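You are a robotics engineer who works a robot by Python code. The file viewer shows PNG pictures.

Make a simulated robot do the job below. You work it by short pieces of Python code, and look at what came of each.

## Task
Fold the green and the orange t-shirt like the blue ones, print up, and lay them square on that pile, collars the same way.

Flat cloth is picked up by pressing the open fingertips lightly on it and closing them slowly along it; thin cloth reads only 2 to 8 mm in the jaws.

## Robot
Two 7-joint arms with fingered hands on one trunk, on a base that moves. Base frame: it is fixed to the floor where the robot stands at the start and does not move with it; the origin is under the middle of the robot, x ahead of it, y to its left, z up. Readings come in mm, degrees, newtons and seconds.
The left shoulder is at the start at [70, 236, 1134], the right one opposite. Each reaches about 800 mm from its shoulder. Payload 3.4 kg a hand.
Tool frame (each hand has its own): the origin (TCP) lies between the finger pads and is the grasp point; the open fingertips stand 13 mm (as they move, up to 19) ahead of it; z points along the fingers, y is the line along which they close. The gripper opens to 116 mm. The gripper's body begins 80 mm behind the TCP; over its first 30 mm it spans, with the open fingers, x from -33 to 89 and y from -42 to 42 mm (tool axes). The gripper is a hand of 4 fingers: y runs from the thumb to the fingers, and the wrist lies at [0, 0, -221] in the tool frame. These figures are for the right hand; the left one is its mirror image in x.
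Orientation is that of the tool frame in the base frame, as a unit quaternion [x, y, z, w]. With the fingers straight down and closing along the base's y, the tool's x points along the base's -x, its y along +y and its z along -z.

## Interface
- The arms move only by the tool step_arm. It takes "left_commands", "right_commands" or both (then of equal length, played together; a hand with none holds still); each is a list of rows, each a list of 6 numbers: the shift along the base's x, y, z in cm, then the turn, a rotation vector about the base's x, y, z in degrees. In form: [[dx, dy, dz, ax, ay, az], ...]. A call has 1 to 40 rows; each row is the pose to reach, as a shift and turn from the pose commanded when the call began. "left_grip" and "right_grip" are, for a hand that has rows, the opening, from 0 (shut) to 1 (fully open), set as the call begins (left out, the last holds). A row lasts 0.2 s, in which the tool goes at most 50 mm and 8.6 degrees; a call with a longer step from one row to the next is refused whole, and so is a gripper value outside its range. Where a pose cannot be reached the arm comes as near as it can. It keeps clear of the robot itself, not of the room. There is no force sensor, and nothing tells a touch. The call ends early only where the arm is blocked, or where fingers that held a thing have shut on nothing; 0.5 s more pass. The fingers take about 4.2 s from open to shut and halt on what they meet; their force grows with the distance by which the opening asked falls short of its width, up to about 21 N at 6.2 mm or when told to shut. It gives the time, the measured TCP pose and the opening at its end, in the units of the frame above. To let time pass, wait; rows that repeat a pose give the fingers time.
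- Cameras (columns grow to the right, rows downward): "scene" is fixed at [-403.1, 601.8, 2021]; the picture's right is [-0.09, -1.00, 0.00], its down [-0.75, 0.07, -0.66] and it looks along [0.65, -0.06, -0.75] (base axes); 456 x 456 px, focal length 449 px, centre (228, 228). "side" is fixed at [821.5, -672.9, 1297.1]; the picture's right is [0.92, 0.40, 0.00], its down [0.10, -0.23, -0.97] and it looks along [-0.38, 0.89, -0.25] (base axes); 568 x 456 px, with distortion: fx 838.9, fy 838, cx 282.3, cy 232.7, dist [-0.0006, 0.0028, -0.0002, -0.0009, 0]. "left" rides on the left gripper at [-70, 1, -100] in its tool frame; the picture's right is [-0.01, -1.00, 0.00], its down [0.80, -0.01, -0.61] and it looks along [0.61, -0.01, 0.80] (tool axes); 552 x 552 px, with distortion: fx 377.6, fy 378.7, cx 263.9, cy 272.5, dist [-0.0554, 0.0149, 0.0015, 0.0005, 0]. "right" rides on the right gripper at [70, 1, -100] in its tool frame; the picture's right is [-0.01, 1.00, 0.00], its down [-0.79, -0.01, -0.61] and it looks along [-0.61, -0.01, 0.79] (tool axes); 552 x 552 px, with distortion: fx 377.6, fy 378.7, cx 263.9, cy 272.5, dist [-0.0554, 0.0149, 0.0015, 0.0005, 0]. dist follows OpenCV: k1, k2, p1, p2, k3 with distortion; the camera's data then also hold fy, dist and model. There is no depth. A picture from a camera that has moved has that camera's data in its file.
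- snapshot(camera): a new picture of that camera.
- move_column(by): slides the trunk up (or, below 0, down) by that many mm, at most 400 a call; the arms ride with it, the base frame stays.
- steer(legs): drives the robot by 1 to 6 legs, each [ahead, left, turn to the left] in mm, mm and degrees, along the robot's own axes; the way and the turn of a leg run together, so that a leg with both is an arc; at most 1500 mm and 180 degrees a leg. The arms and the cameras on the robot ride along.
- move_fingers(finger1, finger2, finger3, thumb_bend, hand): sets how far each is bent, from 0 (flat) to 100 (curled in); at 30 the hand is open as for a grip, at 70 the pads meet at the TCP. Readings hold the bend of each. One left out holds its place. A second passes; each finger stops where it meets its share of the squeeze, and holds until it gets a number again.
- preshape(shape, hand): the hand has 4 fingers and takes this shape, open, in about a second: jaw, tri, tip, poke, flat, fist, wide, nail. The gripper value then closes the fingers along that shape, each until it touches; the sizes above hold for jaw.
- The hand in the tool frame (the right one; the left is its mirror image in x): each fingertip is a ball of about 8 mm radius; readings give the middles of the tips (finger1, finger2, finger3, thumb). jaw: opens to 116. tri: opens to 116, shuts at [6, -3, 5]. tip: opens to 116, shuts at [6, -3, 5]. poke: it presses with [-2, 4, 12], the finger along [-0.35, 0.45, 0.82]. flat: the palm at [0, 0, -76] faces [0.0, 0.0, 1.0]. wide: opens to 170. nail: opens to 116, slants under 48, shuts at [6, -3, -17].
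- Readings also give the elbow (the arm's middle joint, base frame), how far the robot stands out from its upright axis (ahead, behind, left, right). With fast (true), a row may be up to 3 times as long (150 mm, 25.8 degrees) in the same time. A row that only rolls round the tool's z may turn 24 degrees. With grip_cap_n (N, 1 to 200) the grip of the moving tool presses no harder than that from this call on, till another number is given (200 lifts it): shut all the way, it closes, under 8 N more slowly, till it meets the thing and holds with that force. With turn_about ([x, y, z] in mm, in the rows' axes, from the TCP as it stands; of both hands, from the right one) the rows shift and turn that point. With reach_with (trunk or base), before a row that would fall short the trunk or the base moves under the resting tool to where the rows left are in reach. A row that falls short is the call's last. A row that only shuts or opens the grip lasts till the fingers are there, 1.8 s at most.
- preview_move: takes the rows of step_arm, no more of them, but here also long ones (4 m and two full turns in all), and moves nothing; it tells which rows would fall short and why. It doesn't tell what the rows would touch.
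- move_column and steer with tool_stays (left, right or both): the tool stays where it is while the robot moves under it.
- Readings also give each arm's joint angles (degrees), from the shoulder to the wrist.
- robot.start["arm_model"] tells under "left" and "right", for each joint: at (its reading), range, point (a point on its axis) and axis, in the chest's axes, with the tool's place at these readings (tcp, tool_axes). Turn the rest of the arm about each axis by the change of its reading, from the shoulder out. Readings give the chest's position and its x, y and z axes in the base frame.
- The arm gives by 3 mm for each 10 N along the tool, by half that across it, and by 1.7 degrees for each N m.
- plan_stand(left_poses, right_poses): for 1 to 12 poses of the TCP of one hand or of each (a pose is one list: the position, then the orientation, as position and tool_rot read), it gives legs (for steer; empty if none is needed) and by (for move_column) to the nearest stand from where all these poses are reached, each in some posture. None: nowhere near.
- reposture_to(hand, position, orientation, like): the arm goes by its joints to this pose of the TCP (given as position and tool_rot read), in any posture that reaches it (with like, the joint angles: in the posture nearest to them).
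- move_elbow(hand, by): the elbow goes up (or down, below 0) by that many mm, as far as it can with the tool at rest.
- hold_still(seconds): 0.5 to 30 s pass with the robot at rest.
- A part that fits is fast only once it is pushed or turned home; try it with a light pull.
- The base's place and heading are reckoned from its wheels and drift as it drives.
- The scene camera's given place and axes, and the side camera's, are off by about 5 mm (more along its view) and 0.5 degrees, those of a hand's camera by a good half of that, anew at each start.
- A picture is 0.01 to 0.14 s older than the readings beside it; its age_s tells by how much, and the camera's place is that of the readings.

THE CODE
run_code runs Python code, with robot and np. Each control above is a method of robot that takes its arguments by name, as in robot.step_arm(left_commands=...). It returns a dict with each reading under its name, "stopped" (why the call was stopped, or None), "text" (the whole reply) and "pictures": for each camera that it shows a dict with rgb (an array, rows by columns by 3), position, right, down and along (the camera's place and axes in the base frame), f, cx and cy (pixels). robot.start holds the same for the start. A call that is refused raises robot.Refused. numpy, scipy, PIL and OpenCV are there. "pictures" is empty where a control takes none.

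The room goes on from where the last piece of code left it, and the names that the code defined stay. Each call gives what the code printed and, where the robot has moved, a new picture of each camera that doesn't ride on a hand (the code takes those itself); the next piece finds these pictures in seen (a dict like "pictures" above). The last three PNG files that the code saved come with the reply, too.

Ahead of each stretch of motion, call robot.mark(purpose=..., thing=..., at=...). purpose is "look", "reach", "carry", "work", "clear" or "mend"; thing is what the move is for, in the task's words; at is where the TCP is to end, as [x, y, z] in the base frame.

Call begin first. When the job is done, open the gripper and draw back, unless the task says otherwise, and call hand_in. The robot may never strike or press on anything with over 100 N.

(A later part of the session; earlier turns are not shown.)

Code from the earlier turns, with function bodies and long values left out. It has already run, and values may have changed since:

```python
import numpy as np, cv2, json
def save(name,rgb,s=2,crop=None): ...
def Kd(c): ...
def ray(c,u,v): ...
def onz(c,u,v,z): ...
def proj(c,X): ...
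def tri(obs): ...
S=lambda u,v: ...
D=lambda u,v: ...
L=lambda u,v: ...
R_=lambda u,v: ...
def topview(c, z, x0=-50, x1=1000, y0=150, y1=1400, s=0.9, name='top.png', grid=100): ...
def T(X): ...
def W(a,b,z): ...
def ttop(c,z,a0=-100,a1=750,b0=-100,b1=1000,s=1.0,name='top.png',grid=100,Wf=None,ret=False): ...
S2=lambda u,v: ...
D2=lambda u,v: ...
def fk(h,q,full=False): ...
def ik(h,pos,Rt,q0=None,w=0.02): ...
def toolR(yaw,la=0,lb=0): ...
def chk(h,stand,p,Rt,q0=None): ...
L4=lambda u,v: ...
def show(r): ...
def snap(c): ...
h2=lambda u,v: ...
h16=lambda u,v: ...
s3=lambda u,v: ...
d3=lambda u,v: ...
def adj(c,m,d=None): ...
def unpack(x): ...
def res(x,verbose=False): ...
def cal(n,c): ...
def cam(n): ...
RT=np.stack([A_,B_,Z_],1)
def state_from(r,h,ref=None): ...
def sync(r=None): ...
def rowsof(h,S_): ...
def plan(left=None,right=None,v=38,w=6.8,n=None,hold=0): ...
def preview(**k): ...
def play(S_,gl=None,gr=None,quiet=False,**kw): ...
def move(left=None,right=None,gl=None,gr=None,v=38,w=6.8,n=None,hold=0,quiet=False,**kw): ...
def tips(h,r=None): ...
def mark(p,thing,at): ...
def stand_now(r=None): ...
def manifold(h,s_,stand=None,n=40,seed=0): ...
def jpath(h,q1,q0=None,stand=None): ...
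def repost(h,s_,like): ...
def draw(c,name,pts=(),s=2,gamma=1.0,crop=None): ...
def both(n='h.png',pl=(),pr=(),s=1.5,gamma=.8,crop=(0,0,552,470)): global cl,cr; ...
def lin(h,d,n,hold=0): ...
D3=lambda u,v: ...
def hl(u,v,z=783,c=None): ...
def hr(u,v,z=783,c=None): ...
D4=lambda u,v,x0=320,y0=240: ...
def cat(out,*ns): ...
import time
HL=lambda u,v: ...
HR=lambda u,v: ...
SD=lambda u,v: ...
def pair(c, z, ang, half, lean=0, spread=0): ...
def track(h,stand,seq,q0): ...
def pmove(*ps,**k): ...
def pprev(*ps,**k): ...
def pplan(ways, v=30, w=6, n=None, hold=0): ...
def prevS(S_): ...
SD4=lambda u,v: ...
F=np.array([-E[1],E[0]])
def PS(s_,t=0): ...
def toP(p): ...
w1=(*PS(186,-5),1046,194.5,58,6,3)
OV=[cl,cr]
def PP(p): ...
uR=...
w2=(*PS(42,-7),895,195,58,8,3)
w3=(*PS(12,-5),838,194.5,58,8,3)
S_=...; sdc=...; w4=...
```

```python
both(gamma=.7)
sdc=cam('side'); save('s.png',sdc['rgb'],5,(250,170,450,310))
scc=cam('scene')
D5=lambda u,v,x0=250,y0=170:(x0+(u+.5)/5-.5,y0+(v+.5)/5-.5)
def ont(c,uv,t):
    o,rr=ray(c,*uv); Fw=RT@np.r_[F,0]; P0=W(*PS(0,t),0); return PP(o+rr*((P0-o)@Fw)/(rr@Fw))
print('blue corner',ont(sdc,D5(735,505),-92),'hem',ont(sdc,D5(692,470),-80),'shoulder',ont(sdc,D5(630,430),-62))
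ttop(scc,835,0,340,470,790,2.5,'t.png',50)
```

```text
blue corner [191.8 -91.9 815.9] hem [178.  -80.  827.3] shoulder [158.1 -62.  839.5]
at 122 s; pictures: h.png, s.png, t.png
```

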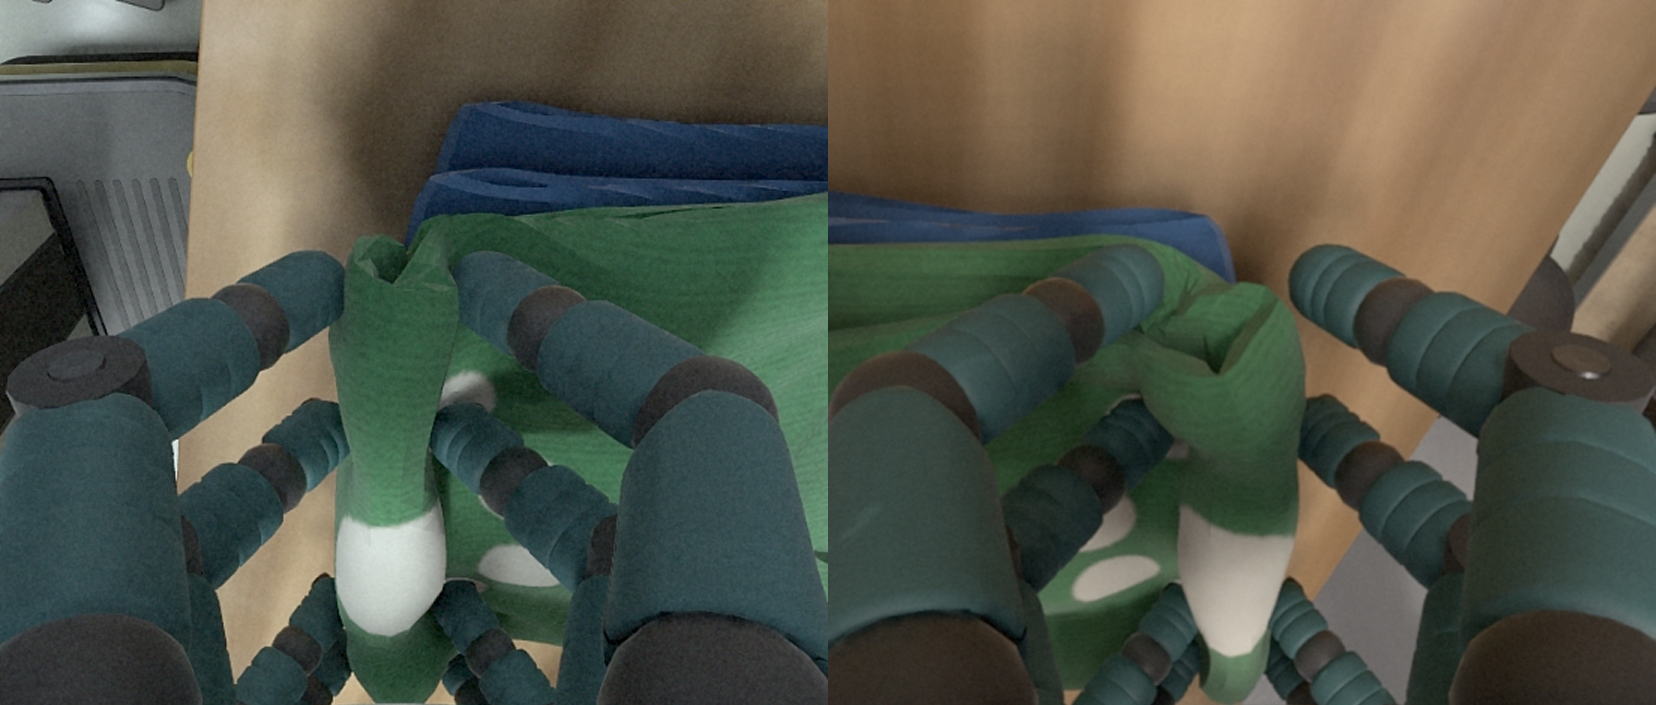

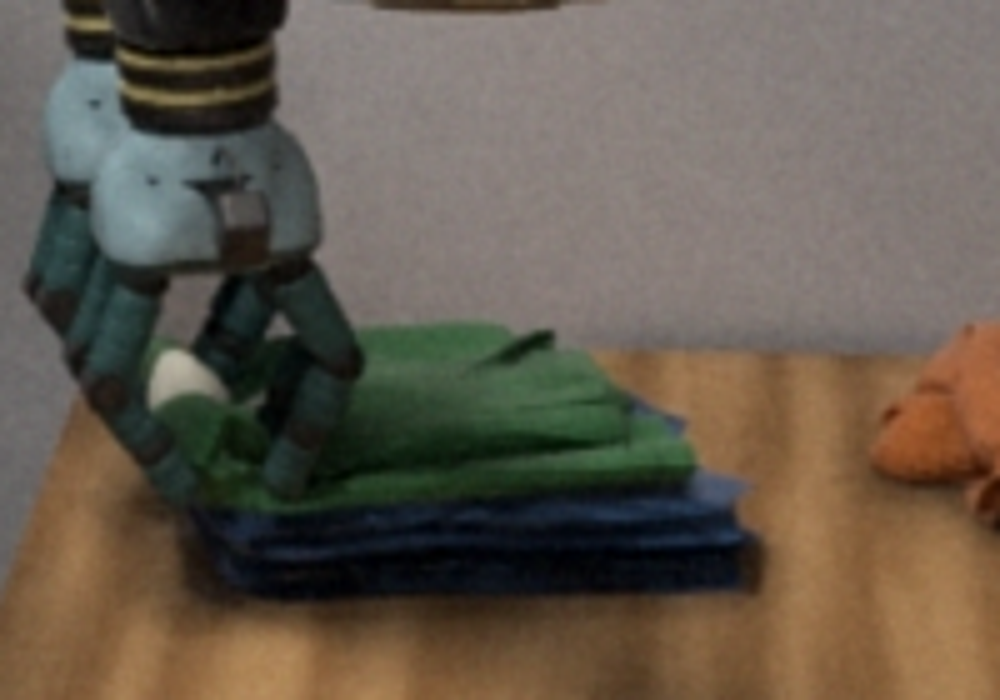

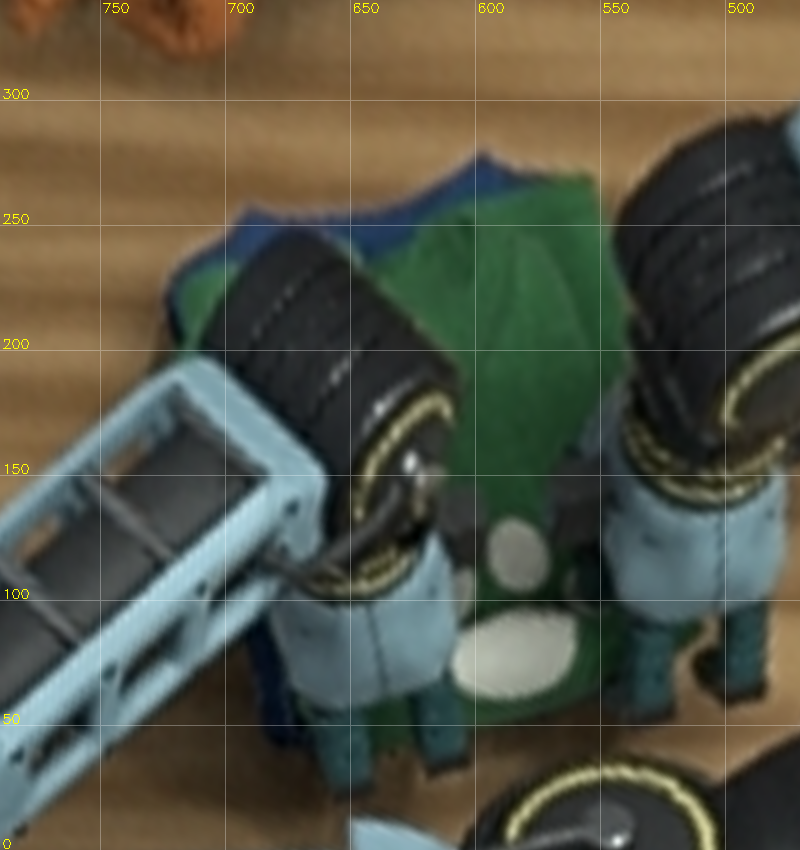

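```python
mark('mend','folded green t-shirt: lay it square on the pile',(*PS(200,50),1040))
w5=(*PS(5,-5),841,194.5,58,8,3)
r=play(pplan([w4,w5],n=4,hold=4),gl=0,gr=0)
print(r['left_fingertips'],r['right_fingertips'])
both('h0.png',gamma=.7)
w6=(*PS(196,-7),1044,198,58,7,3)
S_=pplan([w5,(*PS(30,-5),885,194.5,58,8,3),(*PS(95,-5),960,195,58,8,3),(*PS(160,-6),1030,197,58,8,3),w6],v=20)
ok=prevS(S_)
```

```text
stop: None t 124.0 base [-186.3  317.9] 14.4 chest z 1139.2
  left [ 68.9 643.3 841.9] gap 16.0 bend [70.0, 69.0, 68.0, 65.0] q [70, 85, -89, 142, -112, 73, 60] elb [-197.6  832.3 1122. ]
  right [ 98.7 531.  841.3] gap 14.9 bend [72.0, 70.0, 69.0, 66.0] q [87, -8, -102, 94, 78, -78, -76] elb [ 181.3  233.2 1121. ]
  err left [ 0.3 -0.3  0.9 -0.2 -0.1  0.1]
  err right [ 1.  -0.3  0.3 -0.1  0.1  0.1]
[[-18.5, 9.4, 2.7], [19.1, 10.0, 1.5], [19.0, -11.4, 3.4], [-18.8, -11.7, 2.9]] [[18.9, 6.0, -0.5], [-18.7, 9.1, 2.0], [-19.0, -10.8, 2.1], [19.3, -9.6, 2.1]]
16 rows: ["right hand would fall short: row 16 (row 16: the arm would meet the robot's body; short by 3.0 mm and 0.0 degrees; the last pose is in reach with the trunk moved by 50.0 mm; with reach_with the robot looks for a place from which the rows are in reach)"]
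at 124 s; pictures: scene, side, h0.png
```

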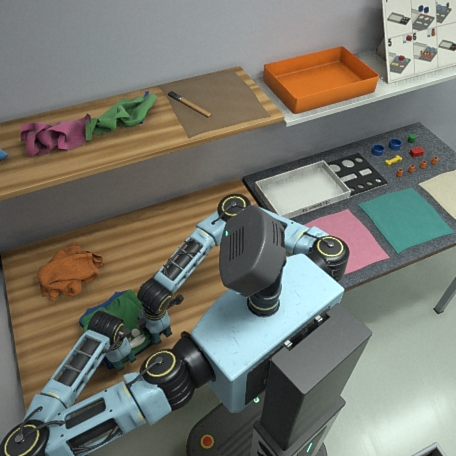

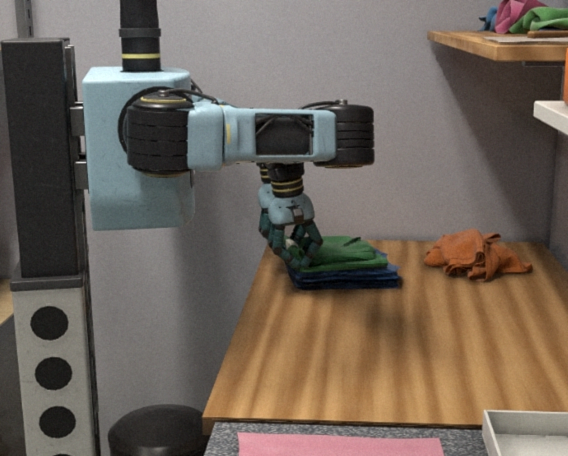

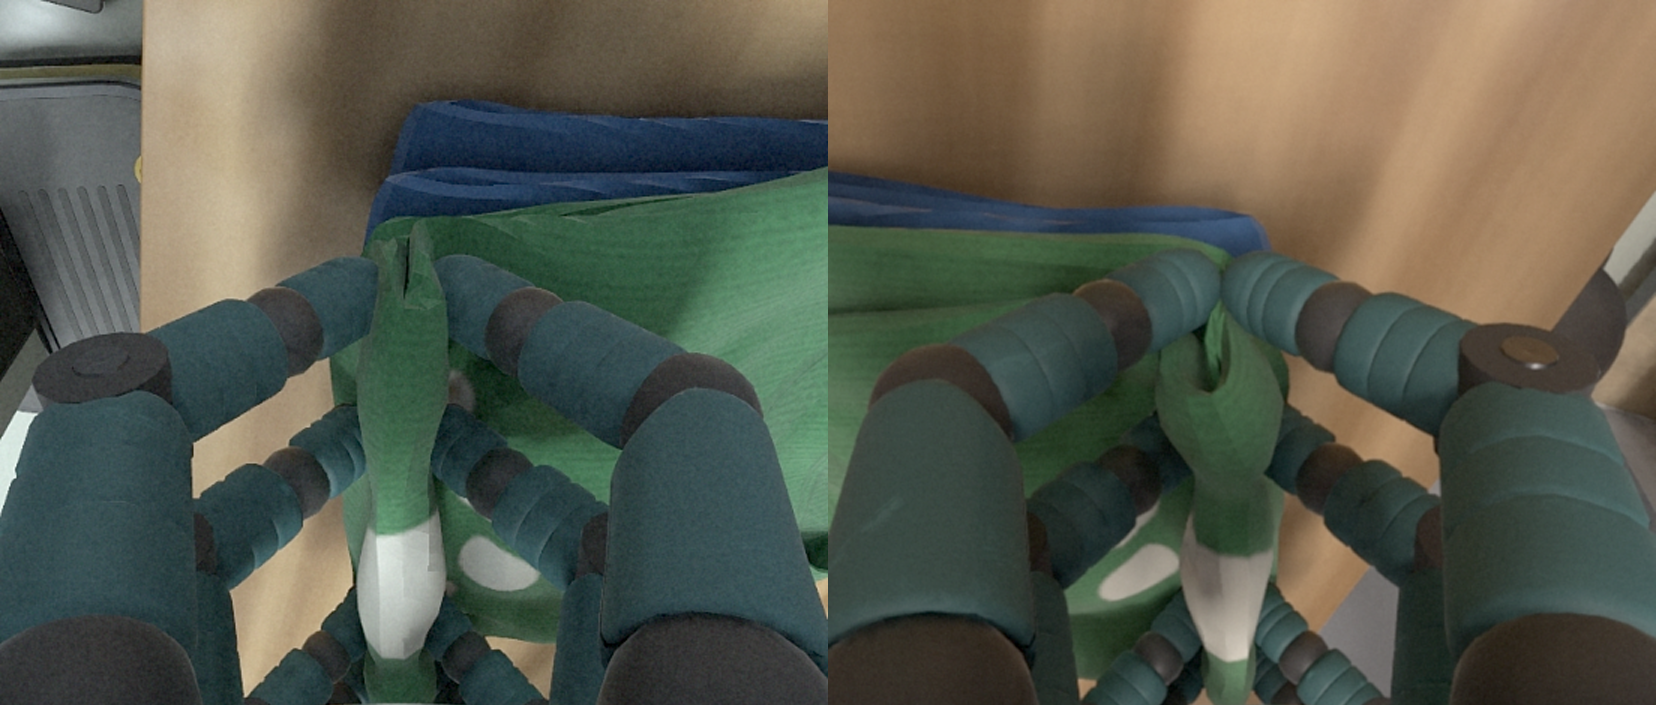

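```python
w6=(*PS(194,-7),1044,198,58,12,5)
S_=pplan([w5,(*PS(30,-5),885,194.5,58,8,3),(*PS(95,-5),960,195,58,9,4),(*PS(158,-6),1030,197,58,11,5),w6],v=18)
if prevS(S_):
    r=play(S_)
    def hemcheck():
        global sdc
        both(gamma=.7); sdc=cam('side'); save('s.png',sdc['rgb'],4,(260,130,480,320))
    hemcheck()
```

```text
18 rows: ['every row is in reach']
stop: None t 128.2 base [-186.3  317.9] 14.4 chest z 1138.7
  left [ 249.4  687.9 1043.4] gap 15.8 bend [70.0, 70.0, 68.0, 65.0] q [94, 57, -73, 100, -90, 98, 47] elb [ -64.3  808.3 1158. ]
  right [ 286.4  578.2 1043.8] gap 14.7 bend [72.0, 70.0, 69.0, 66.0] q [103, -15, -83, 48, 89, -91, -120] elb [ 159.   257.6 1200. ]
  err left [ 0.7 -0.1 -0.6 -0.   0.2  0.3]
  err right [ 1.9  0.6 -0.2  0.1  0.1  0.1]
at 129 s; pictures: scene, side, h.png, s.png
```

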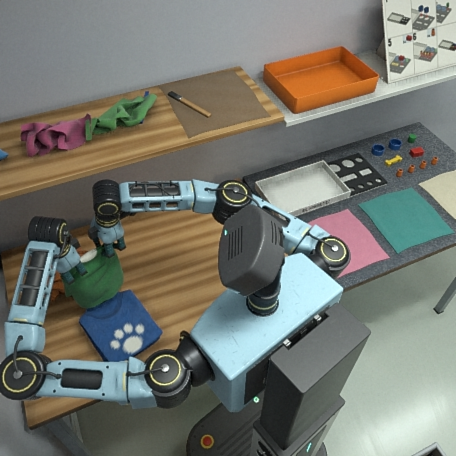

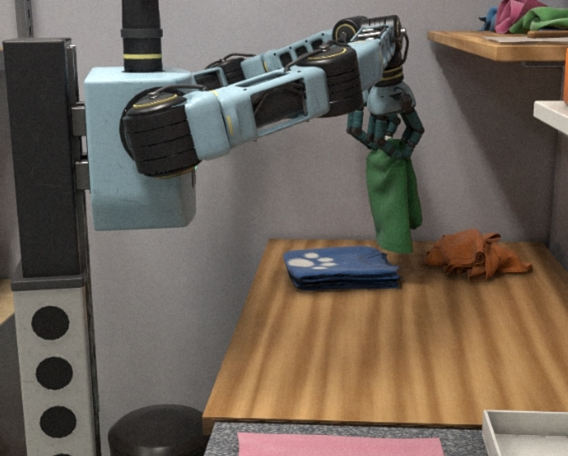

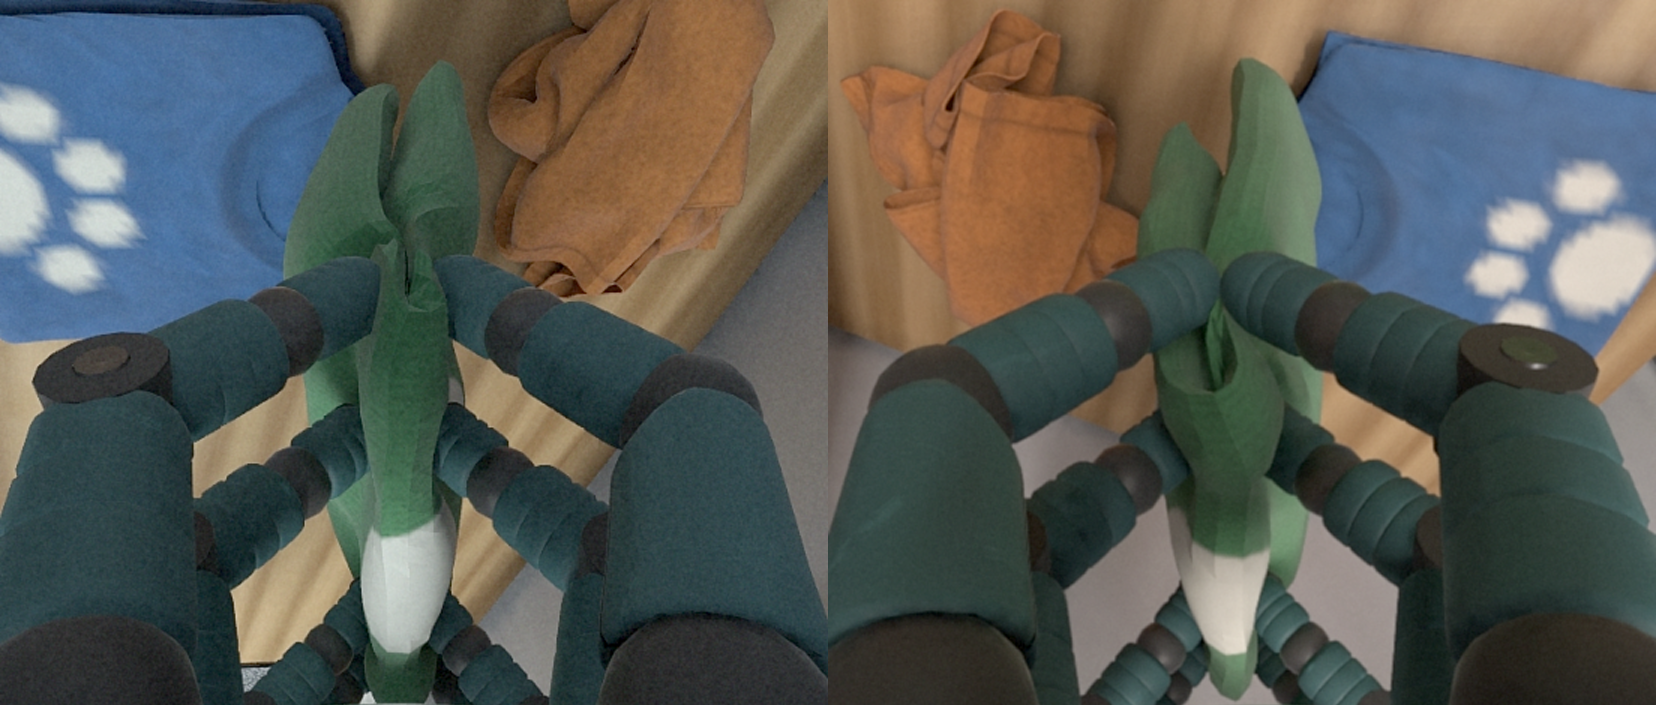

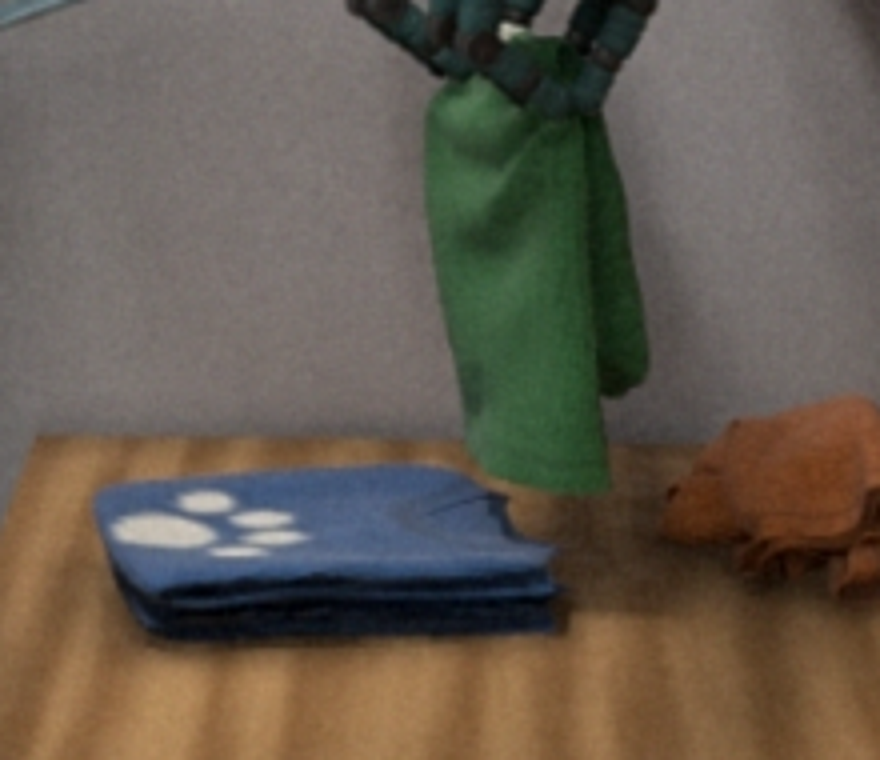

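```python
OV+=[cl,cr]
SDa=lambda u,v:(sdc,*D4(u,v,260,130))
for n,o in dict(hem_r=[SDa(606,488),HR(1248,60)],sh_r=[SDa(640,385),HR(1180,125)],hem_l=[SDa(475,455),HL(385,87)]).items():
    X_,e=tri(o);print(n,PP(X_),e)
for z in (830,840,850,860): print(z,toP(hl(385,87,z)),toP(hl(442,63,z+25)))
scc=cam('scene'); save('sc.png',scc['rgb'],6,(40,220,180,380))
hemcheck()
```

```text
hem_r [225.7 -88.2 851.2] [array([ 2.2, -0.2]), array([5.8, 2.6])]
sh_r [245.7 -71.7 897.5] [array([ 1.5, -0.3]), array([4.6, 1.7])]
hem_l [215.2  65.7 829.9] [array([ 6.2, -1.5]), array([-17.7,  -6. ])]
830 [228.5  62.2 830. ] [248.9  78.2 855. ]
840 [226.5  64.2 840. ] [246.  80. 865.]
850 [224.5  66.4 850. ] [243.   81.7 875. ]
860 [222.4  68.5 860. ] [240.   83.4 885. ]
at 134 s; pictures: sc.png, h.png, s.png
```

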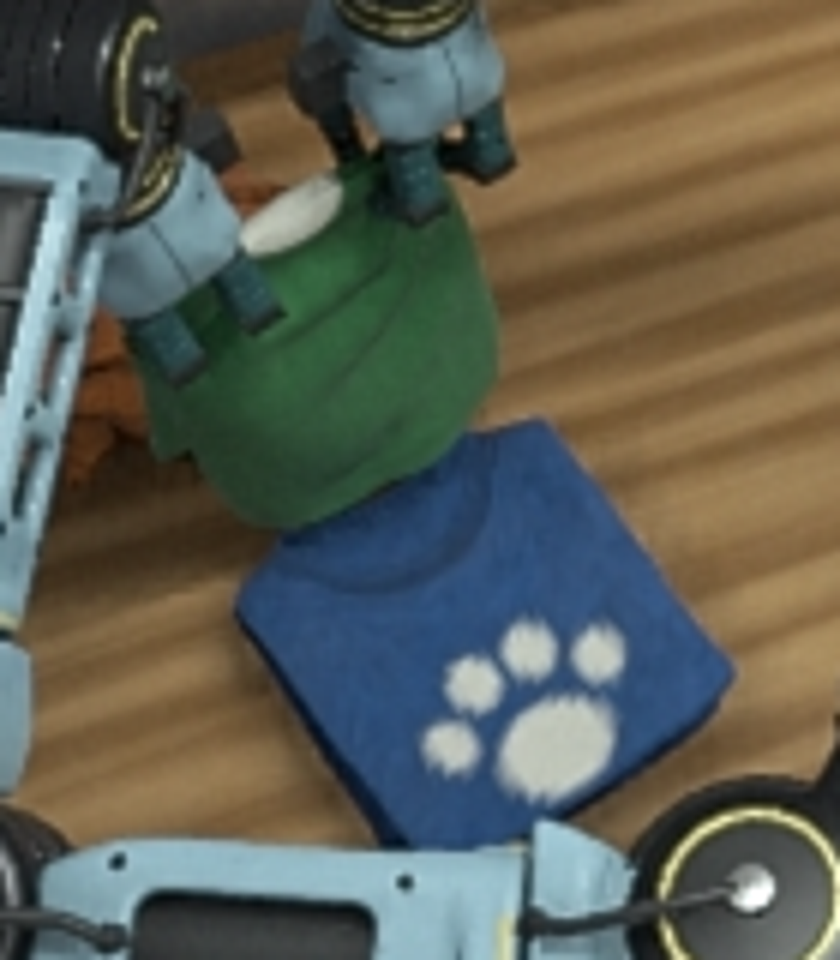

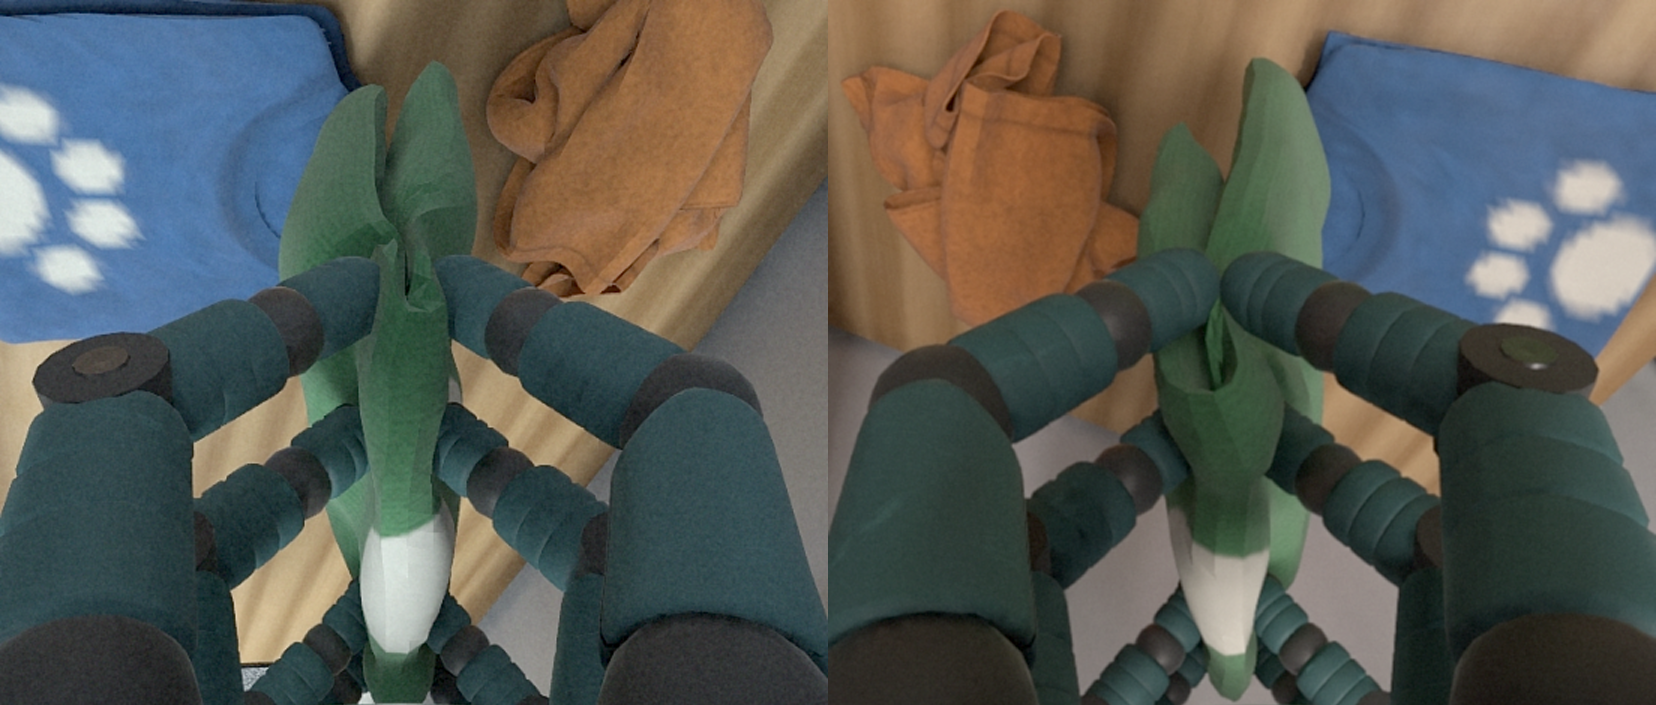

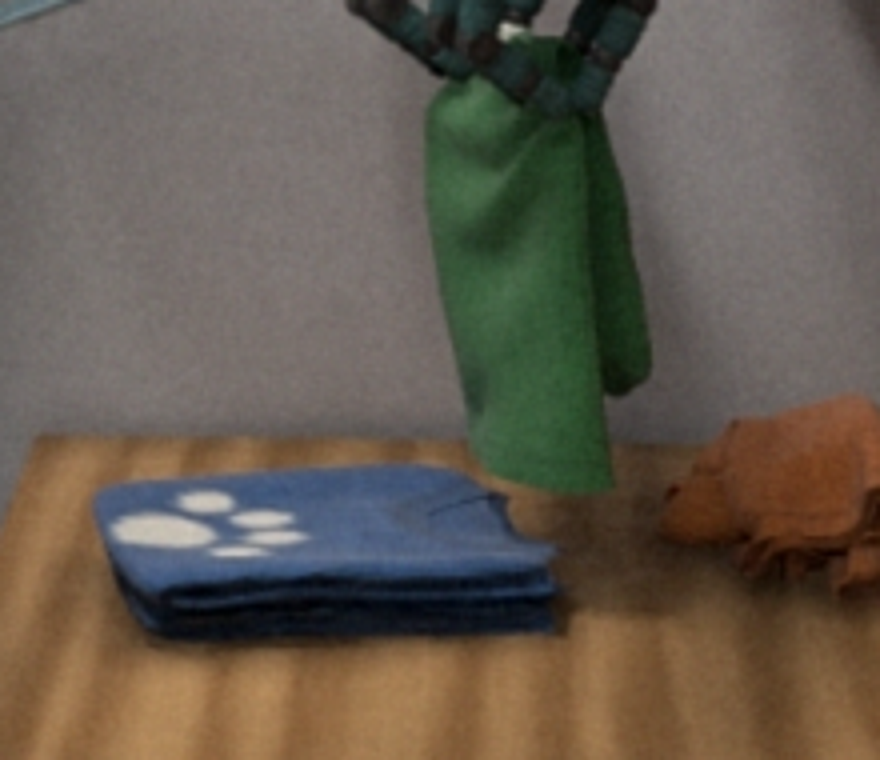

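```python
w7=(*PS(50,-2),848,194.5,58,10,3)
S_=pplan([w6,(*PS(184,0),1014,197,58,12,5),(*PS(158,0),985,196.5,58,12,4),(*PS(107,-1),932,195.5,58,11,3),(*PS(63,-2),881,194.5,58,10,3),w7],v=14)
if prevS(S_):
    r=play(S_)
    both(gamma=.7)
    sdc=cam('side'); save('s.png',sdc['rgb'],5,(250,170,450,310))
    scc=cam('scene'); ttop(scc,835,0,340,470,790,2.5,'t.png',50)
```

```text
20 rows: ['every row is in reach']
stop: None t 138.0 base [-186.3  317.9] 14.4 chest z 1139.1
  left [112.4 657.3 848.3] gap 15.8 bend [70.0, 70.0, 68.0, 65.0] q [69, 80, -84, 135, -110, 74, 57] elb [-173.2  832.5 1114.9]
  right [141.8 545.5 848.1] gap 14.7 bend [72.0, 70.0, 69.0, 66.0] q [88, -8, -101, 87, 78, -78, -82] elb [ 182.3  232.9 1123. ]
  err left [ 1.  -0.5  0.3  0.2  0.1  0. ]
  err right [ 1.4  0.1  0.1  0.1  0.1 -0. ]
at 138 s; pictures: scene, side, h.png, s.png, t.png
```

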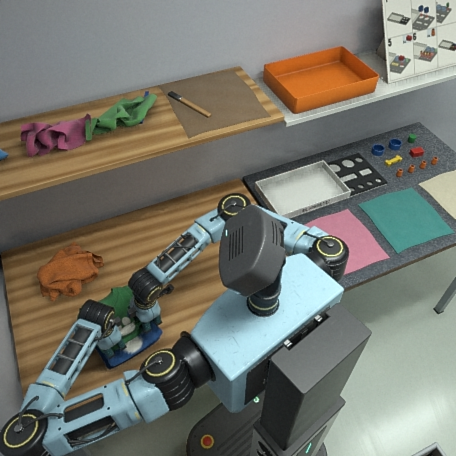

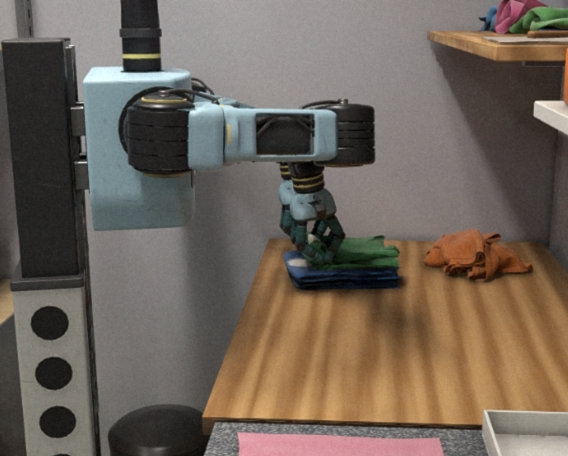

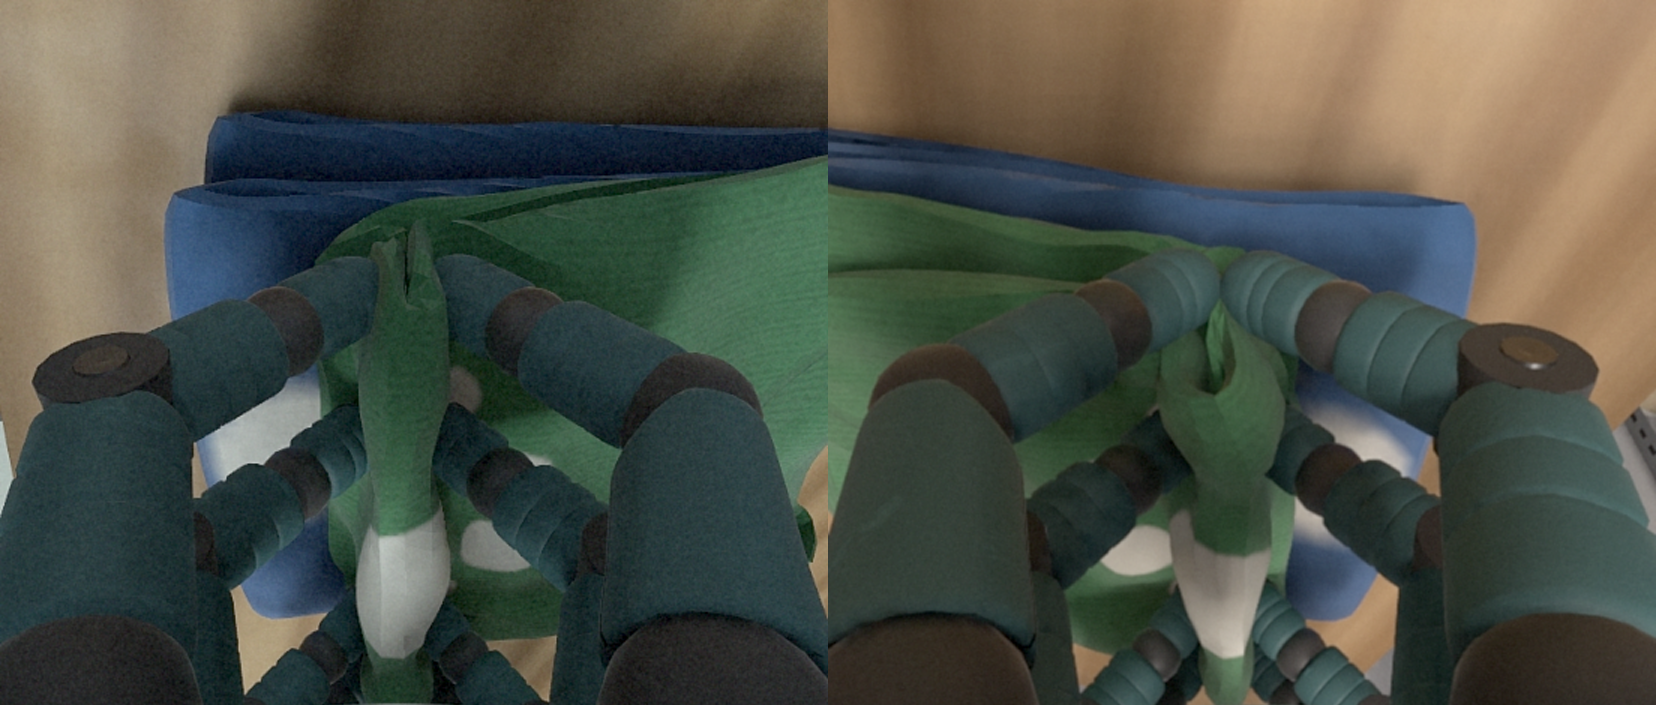

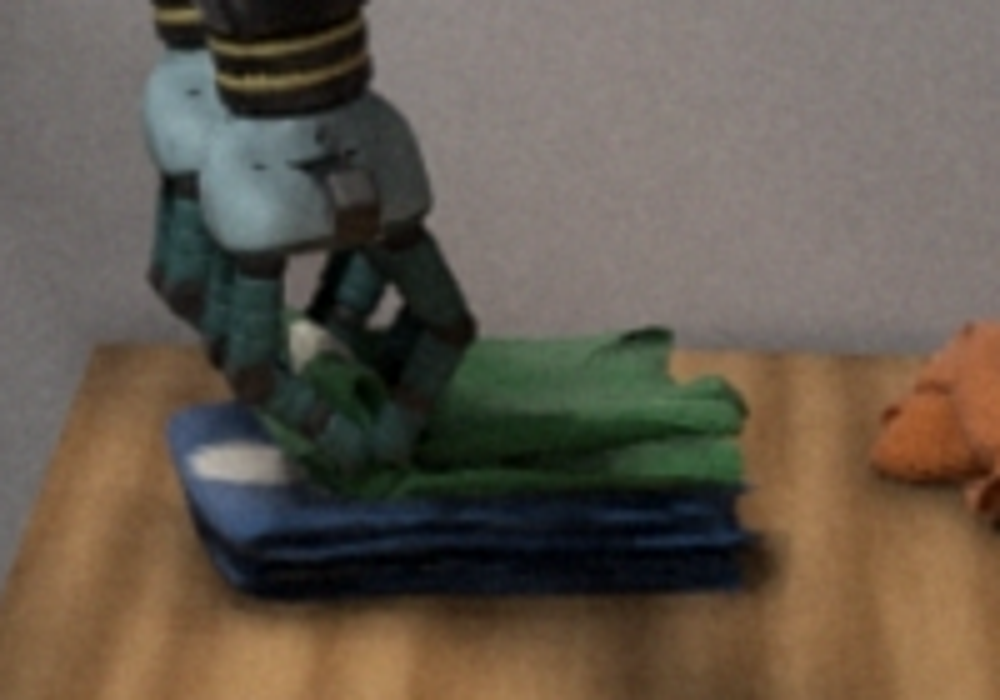

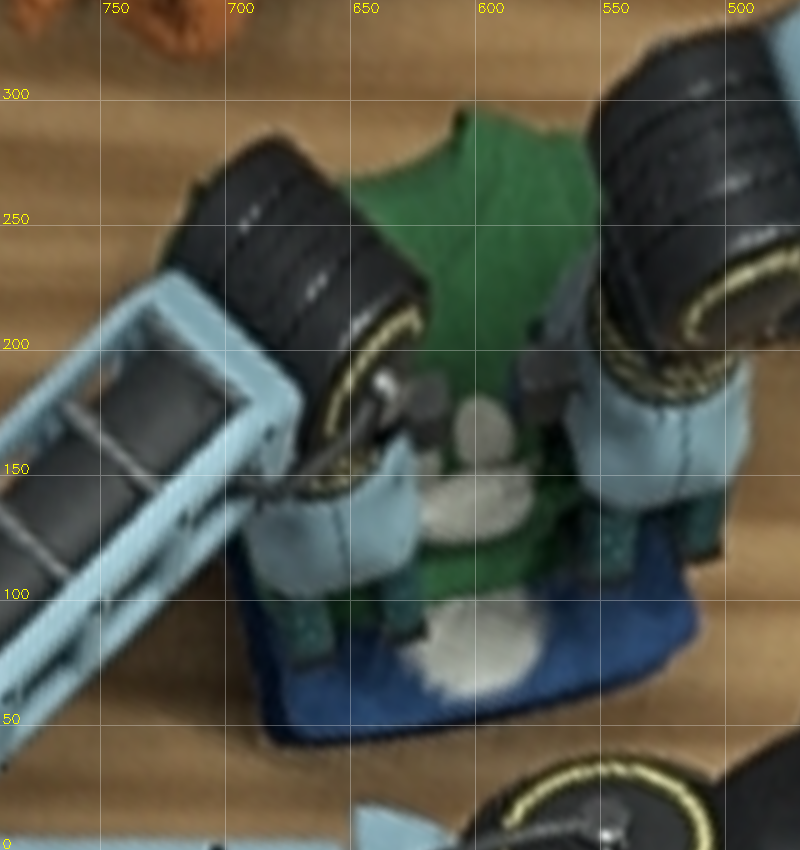

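```python
w8=(*PS(30,-2),852,194.5,58,4,3)
S_=pplan([w7,(*PS(44,-2),851,194.5,58,8,3),w8],n=9,hold=1)
mark('clear','folded green t-shirt on the pile',S_['left'][-1])
r=play(S_,gl=50,gr=50)
both(gamma=.7)
sdc=cam('side'); save('s.png',sdc['rgb'],5,(250,170,450,310))
```

```text
stop: None t 140.5 base [-186.3  317.9] 14.4 chest z 1139.2
  left [ 92.8 652.6 852.2] gap 50.4 bend [53.0, 53.0, 52.0, 53.0] q [70, 80, -83, 134, -104, 78, 56] elb [-172.9  833.4 1116. ]
  right [122.5 540.8 851.4] gap 50.9 bend [53.0, 53.0, 52.0, 52.0] q [87, -8, -99, 87, 83, -79, -84] elb [ 182.   231.9 1121. ]
  err left [ 0.8 -0.1  0.2  0.  -0.   0.1]
  err right [ 1.5  0.3 -0.6 -0.1 -0.   0. ]
at 141 s; pictures: scene, side, h.png, s.png
```

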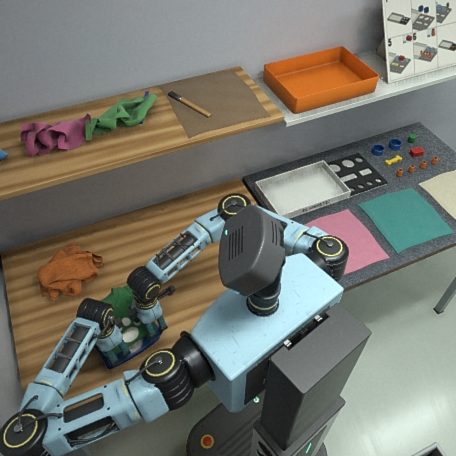

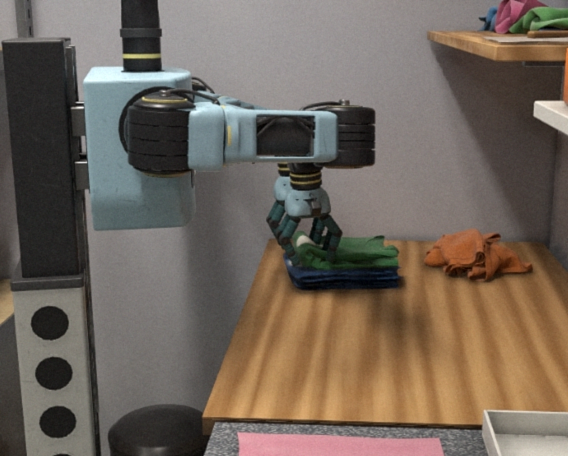

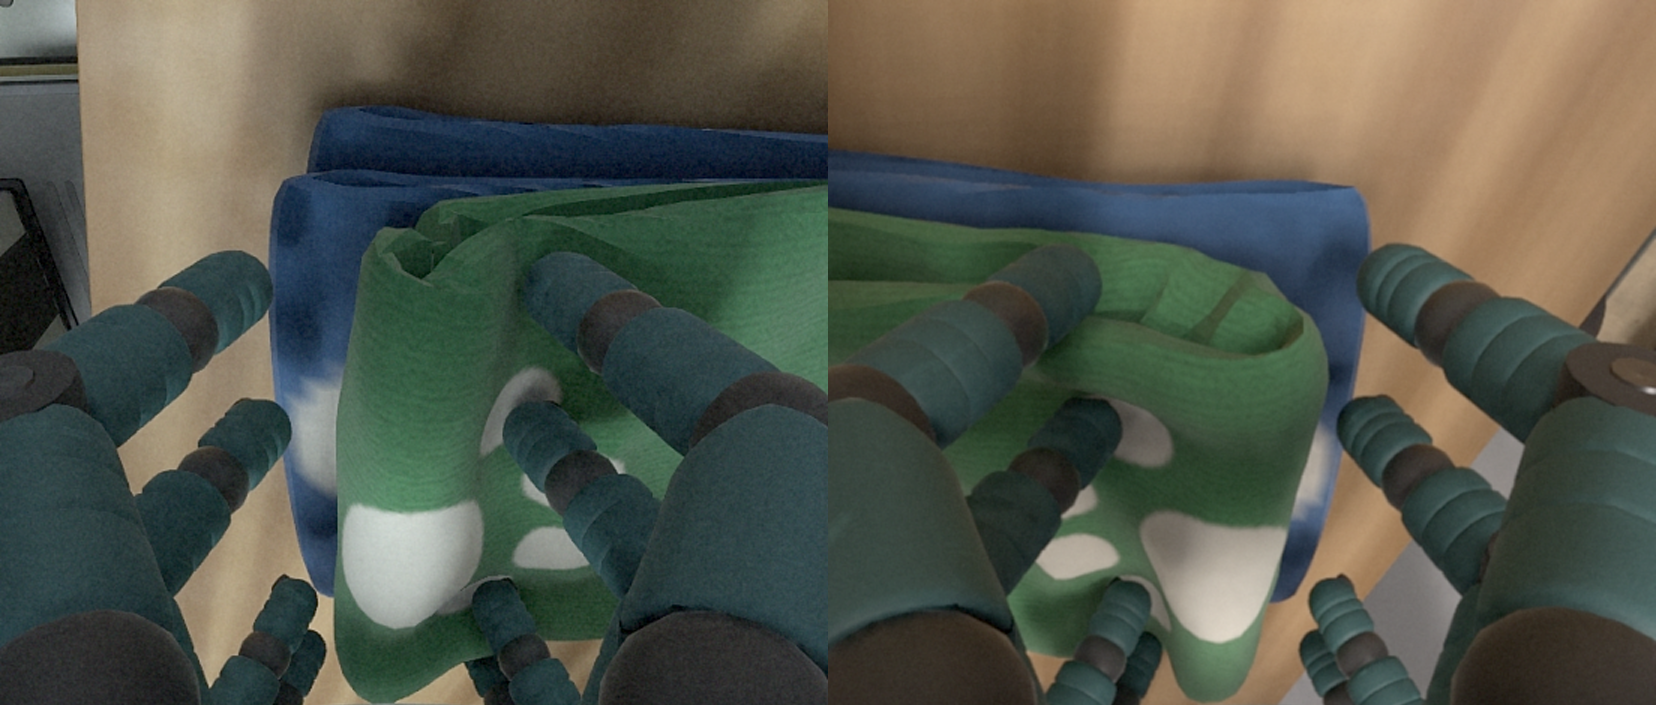

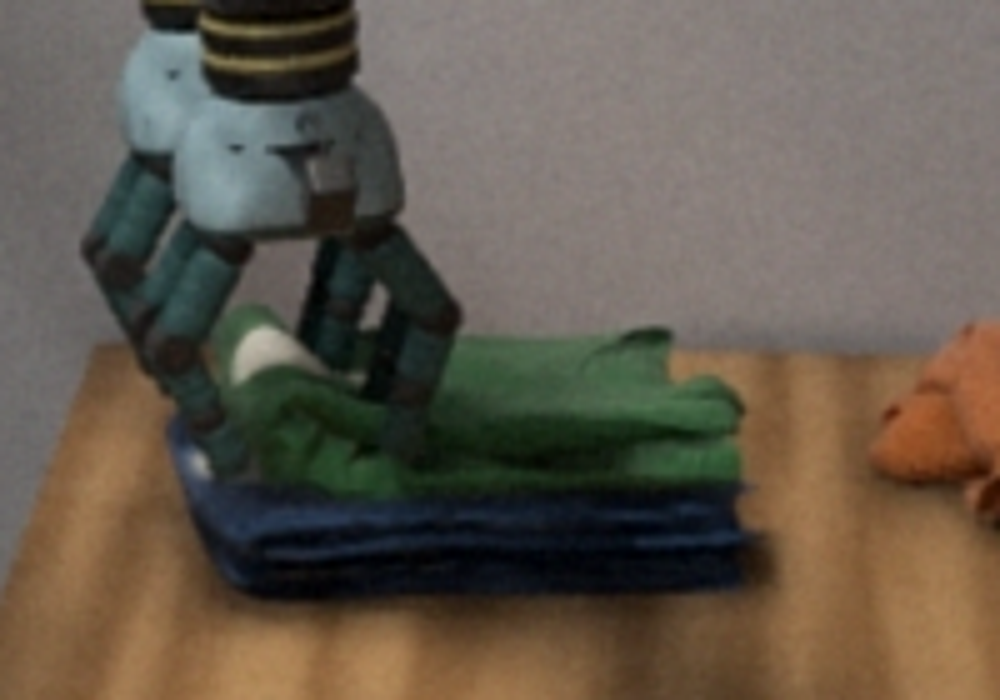

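```python
w9=(*PS(-16,-2),847,194.5,58,0,3)
S_=pplan([w8,(*PS(20,-2),866,194.5,58,2,3),(*PS(0,-2),868,194.5,58,0,3),w9],v=9)
if prevS(S_):
    mark('work','folded green t-shirt: pat the fold flat',S_['left'][-1])
    r=play(S_)
    both('h0.png',gamma=.7)
    w10=(*PS(40,-2),925,194.5,75,0,3)
    S_=pplan([w9,(*PS(-14,-2),885,194.5,60,0,3),w10],v=25)
    mark('clear','folded green t-shirt on the pile',S_['left'][-1])
    r=play(S_)
    both(gamma=.7)
    sdc=cam('side'); save('s.png',sdc['rgb'],5,(250,170,450,310))
```

```text
8 rows: ['every row is in reach']
stop: None t 147.4 base [-186.3  317.9] 14.4 chest z 1139.3
  left [ 48.5 641.5 847.9] gap 50.2 bend [53.0, 53.0, 53.0, 53.0] q [68, 85, -84, 141, -103, 79, 57] elb [-196.3  832.9 1122. ]
  right [ 78.2 529.3 847.6] gap 50.9 bend [53.0, 53.0, 52.0, 52.0] q [85, -8, -99, 92, 84, -79, -79] elb [ 181.   232.2 1113. ]
  err left [ 1.   0.3  0.9  0.1 -0.3  0.1]
  err right [ 1.7  0.4  0.6 -0.2 -0.3  0. ]
stop: None t 149.2 base [-186.3  317.9] 14.4 chest z 1140.2
  left [ 98.5 671.7 924.7] gap 50.2 bend [53.0, 53.0, 53.0, 53.0] q [80, 80, -78, 130, -88, 90, 50] elb [-170.7  833.7 1133. ]
  right [136.3 526.3 925.2] gap 50.9 bend [53.0, 53.0, 53.0, 52.0] q [92, -3, -91, 88, 92, -86, -89] elb [ 191.4  212.9 1151. ]
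  err left [ 1.   0.  -0.3  0.1 -0.2  0.1]
  err right [ 1.3 -0.2  0.2 -0.1 -0.   0.1]
at 149 s; pictures: scene, side, h0.png, h.png, s.png
```

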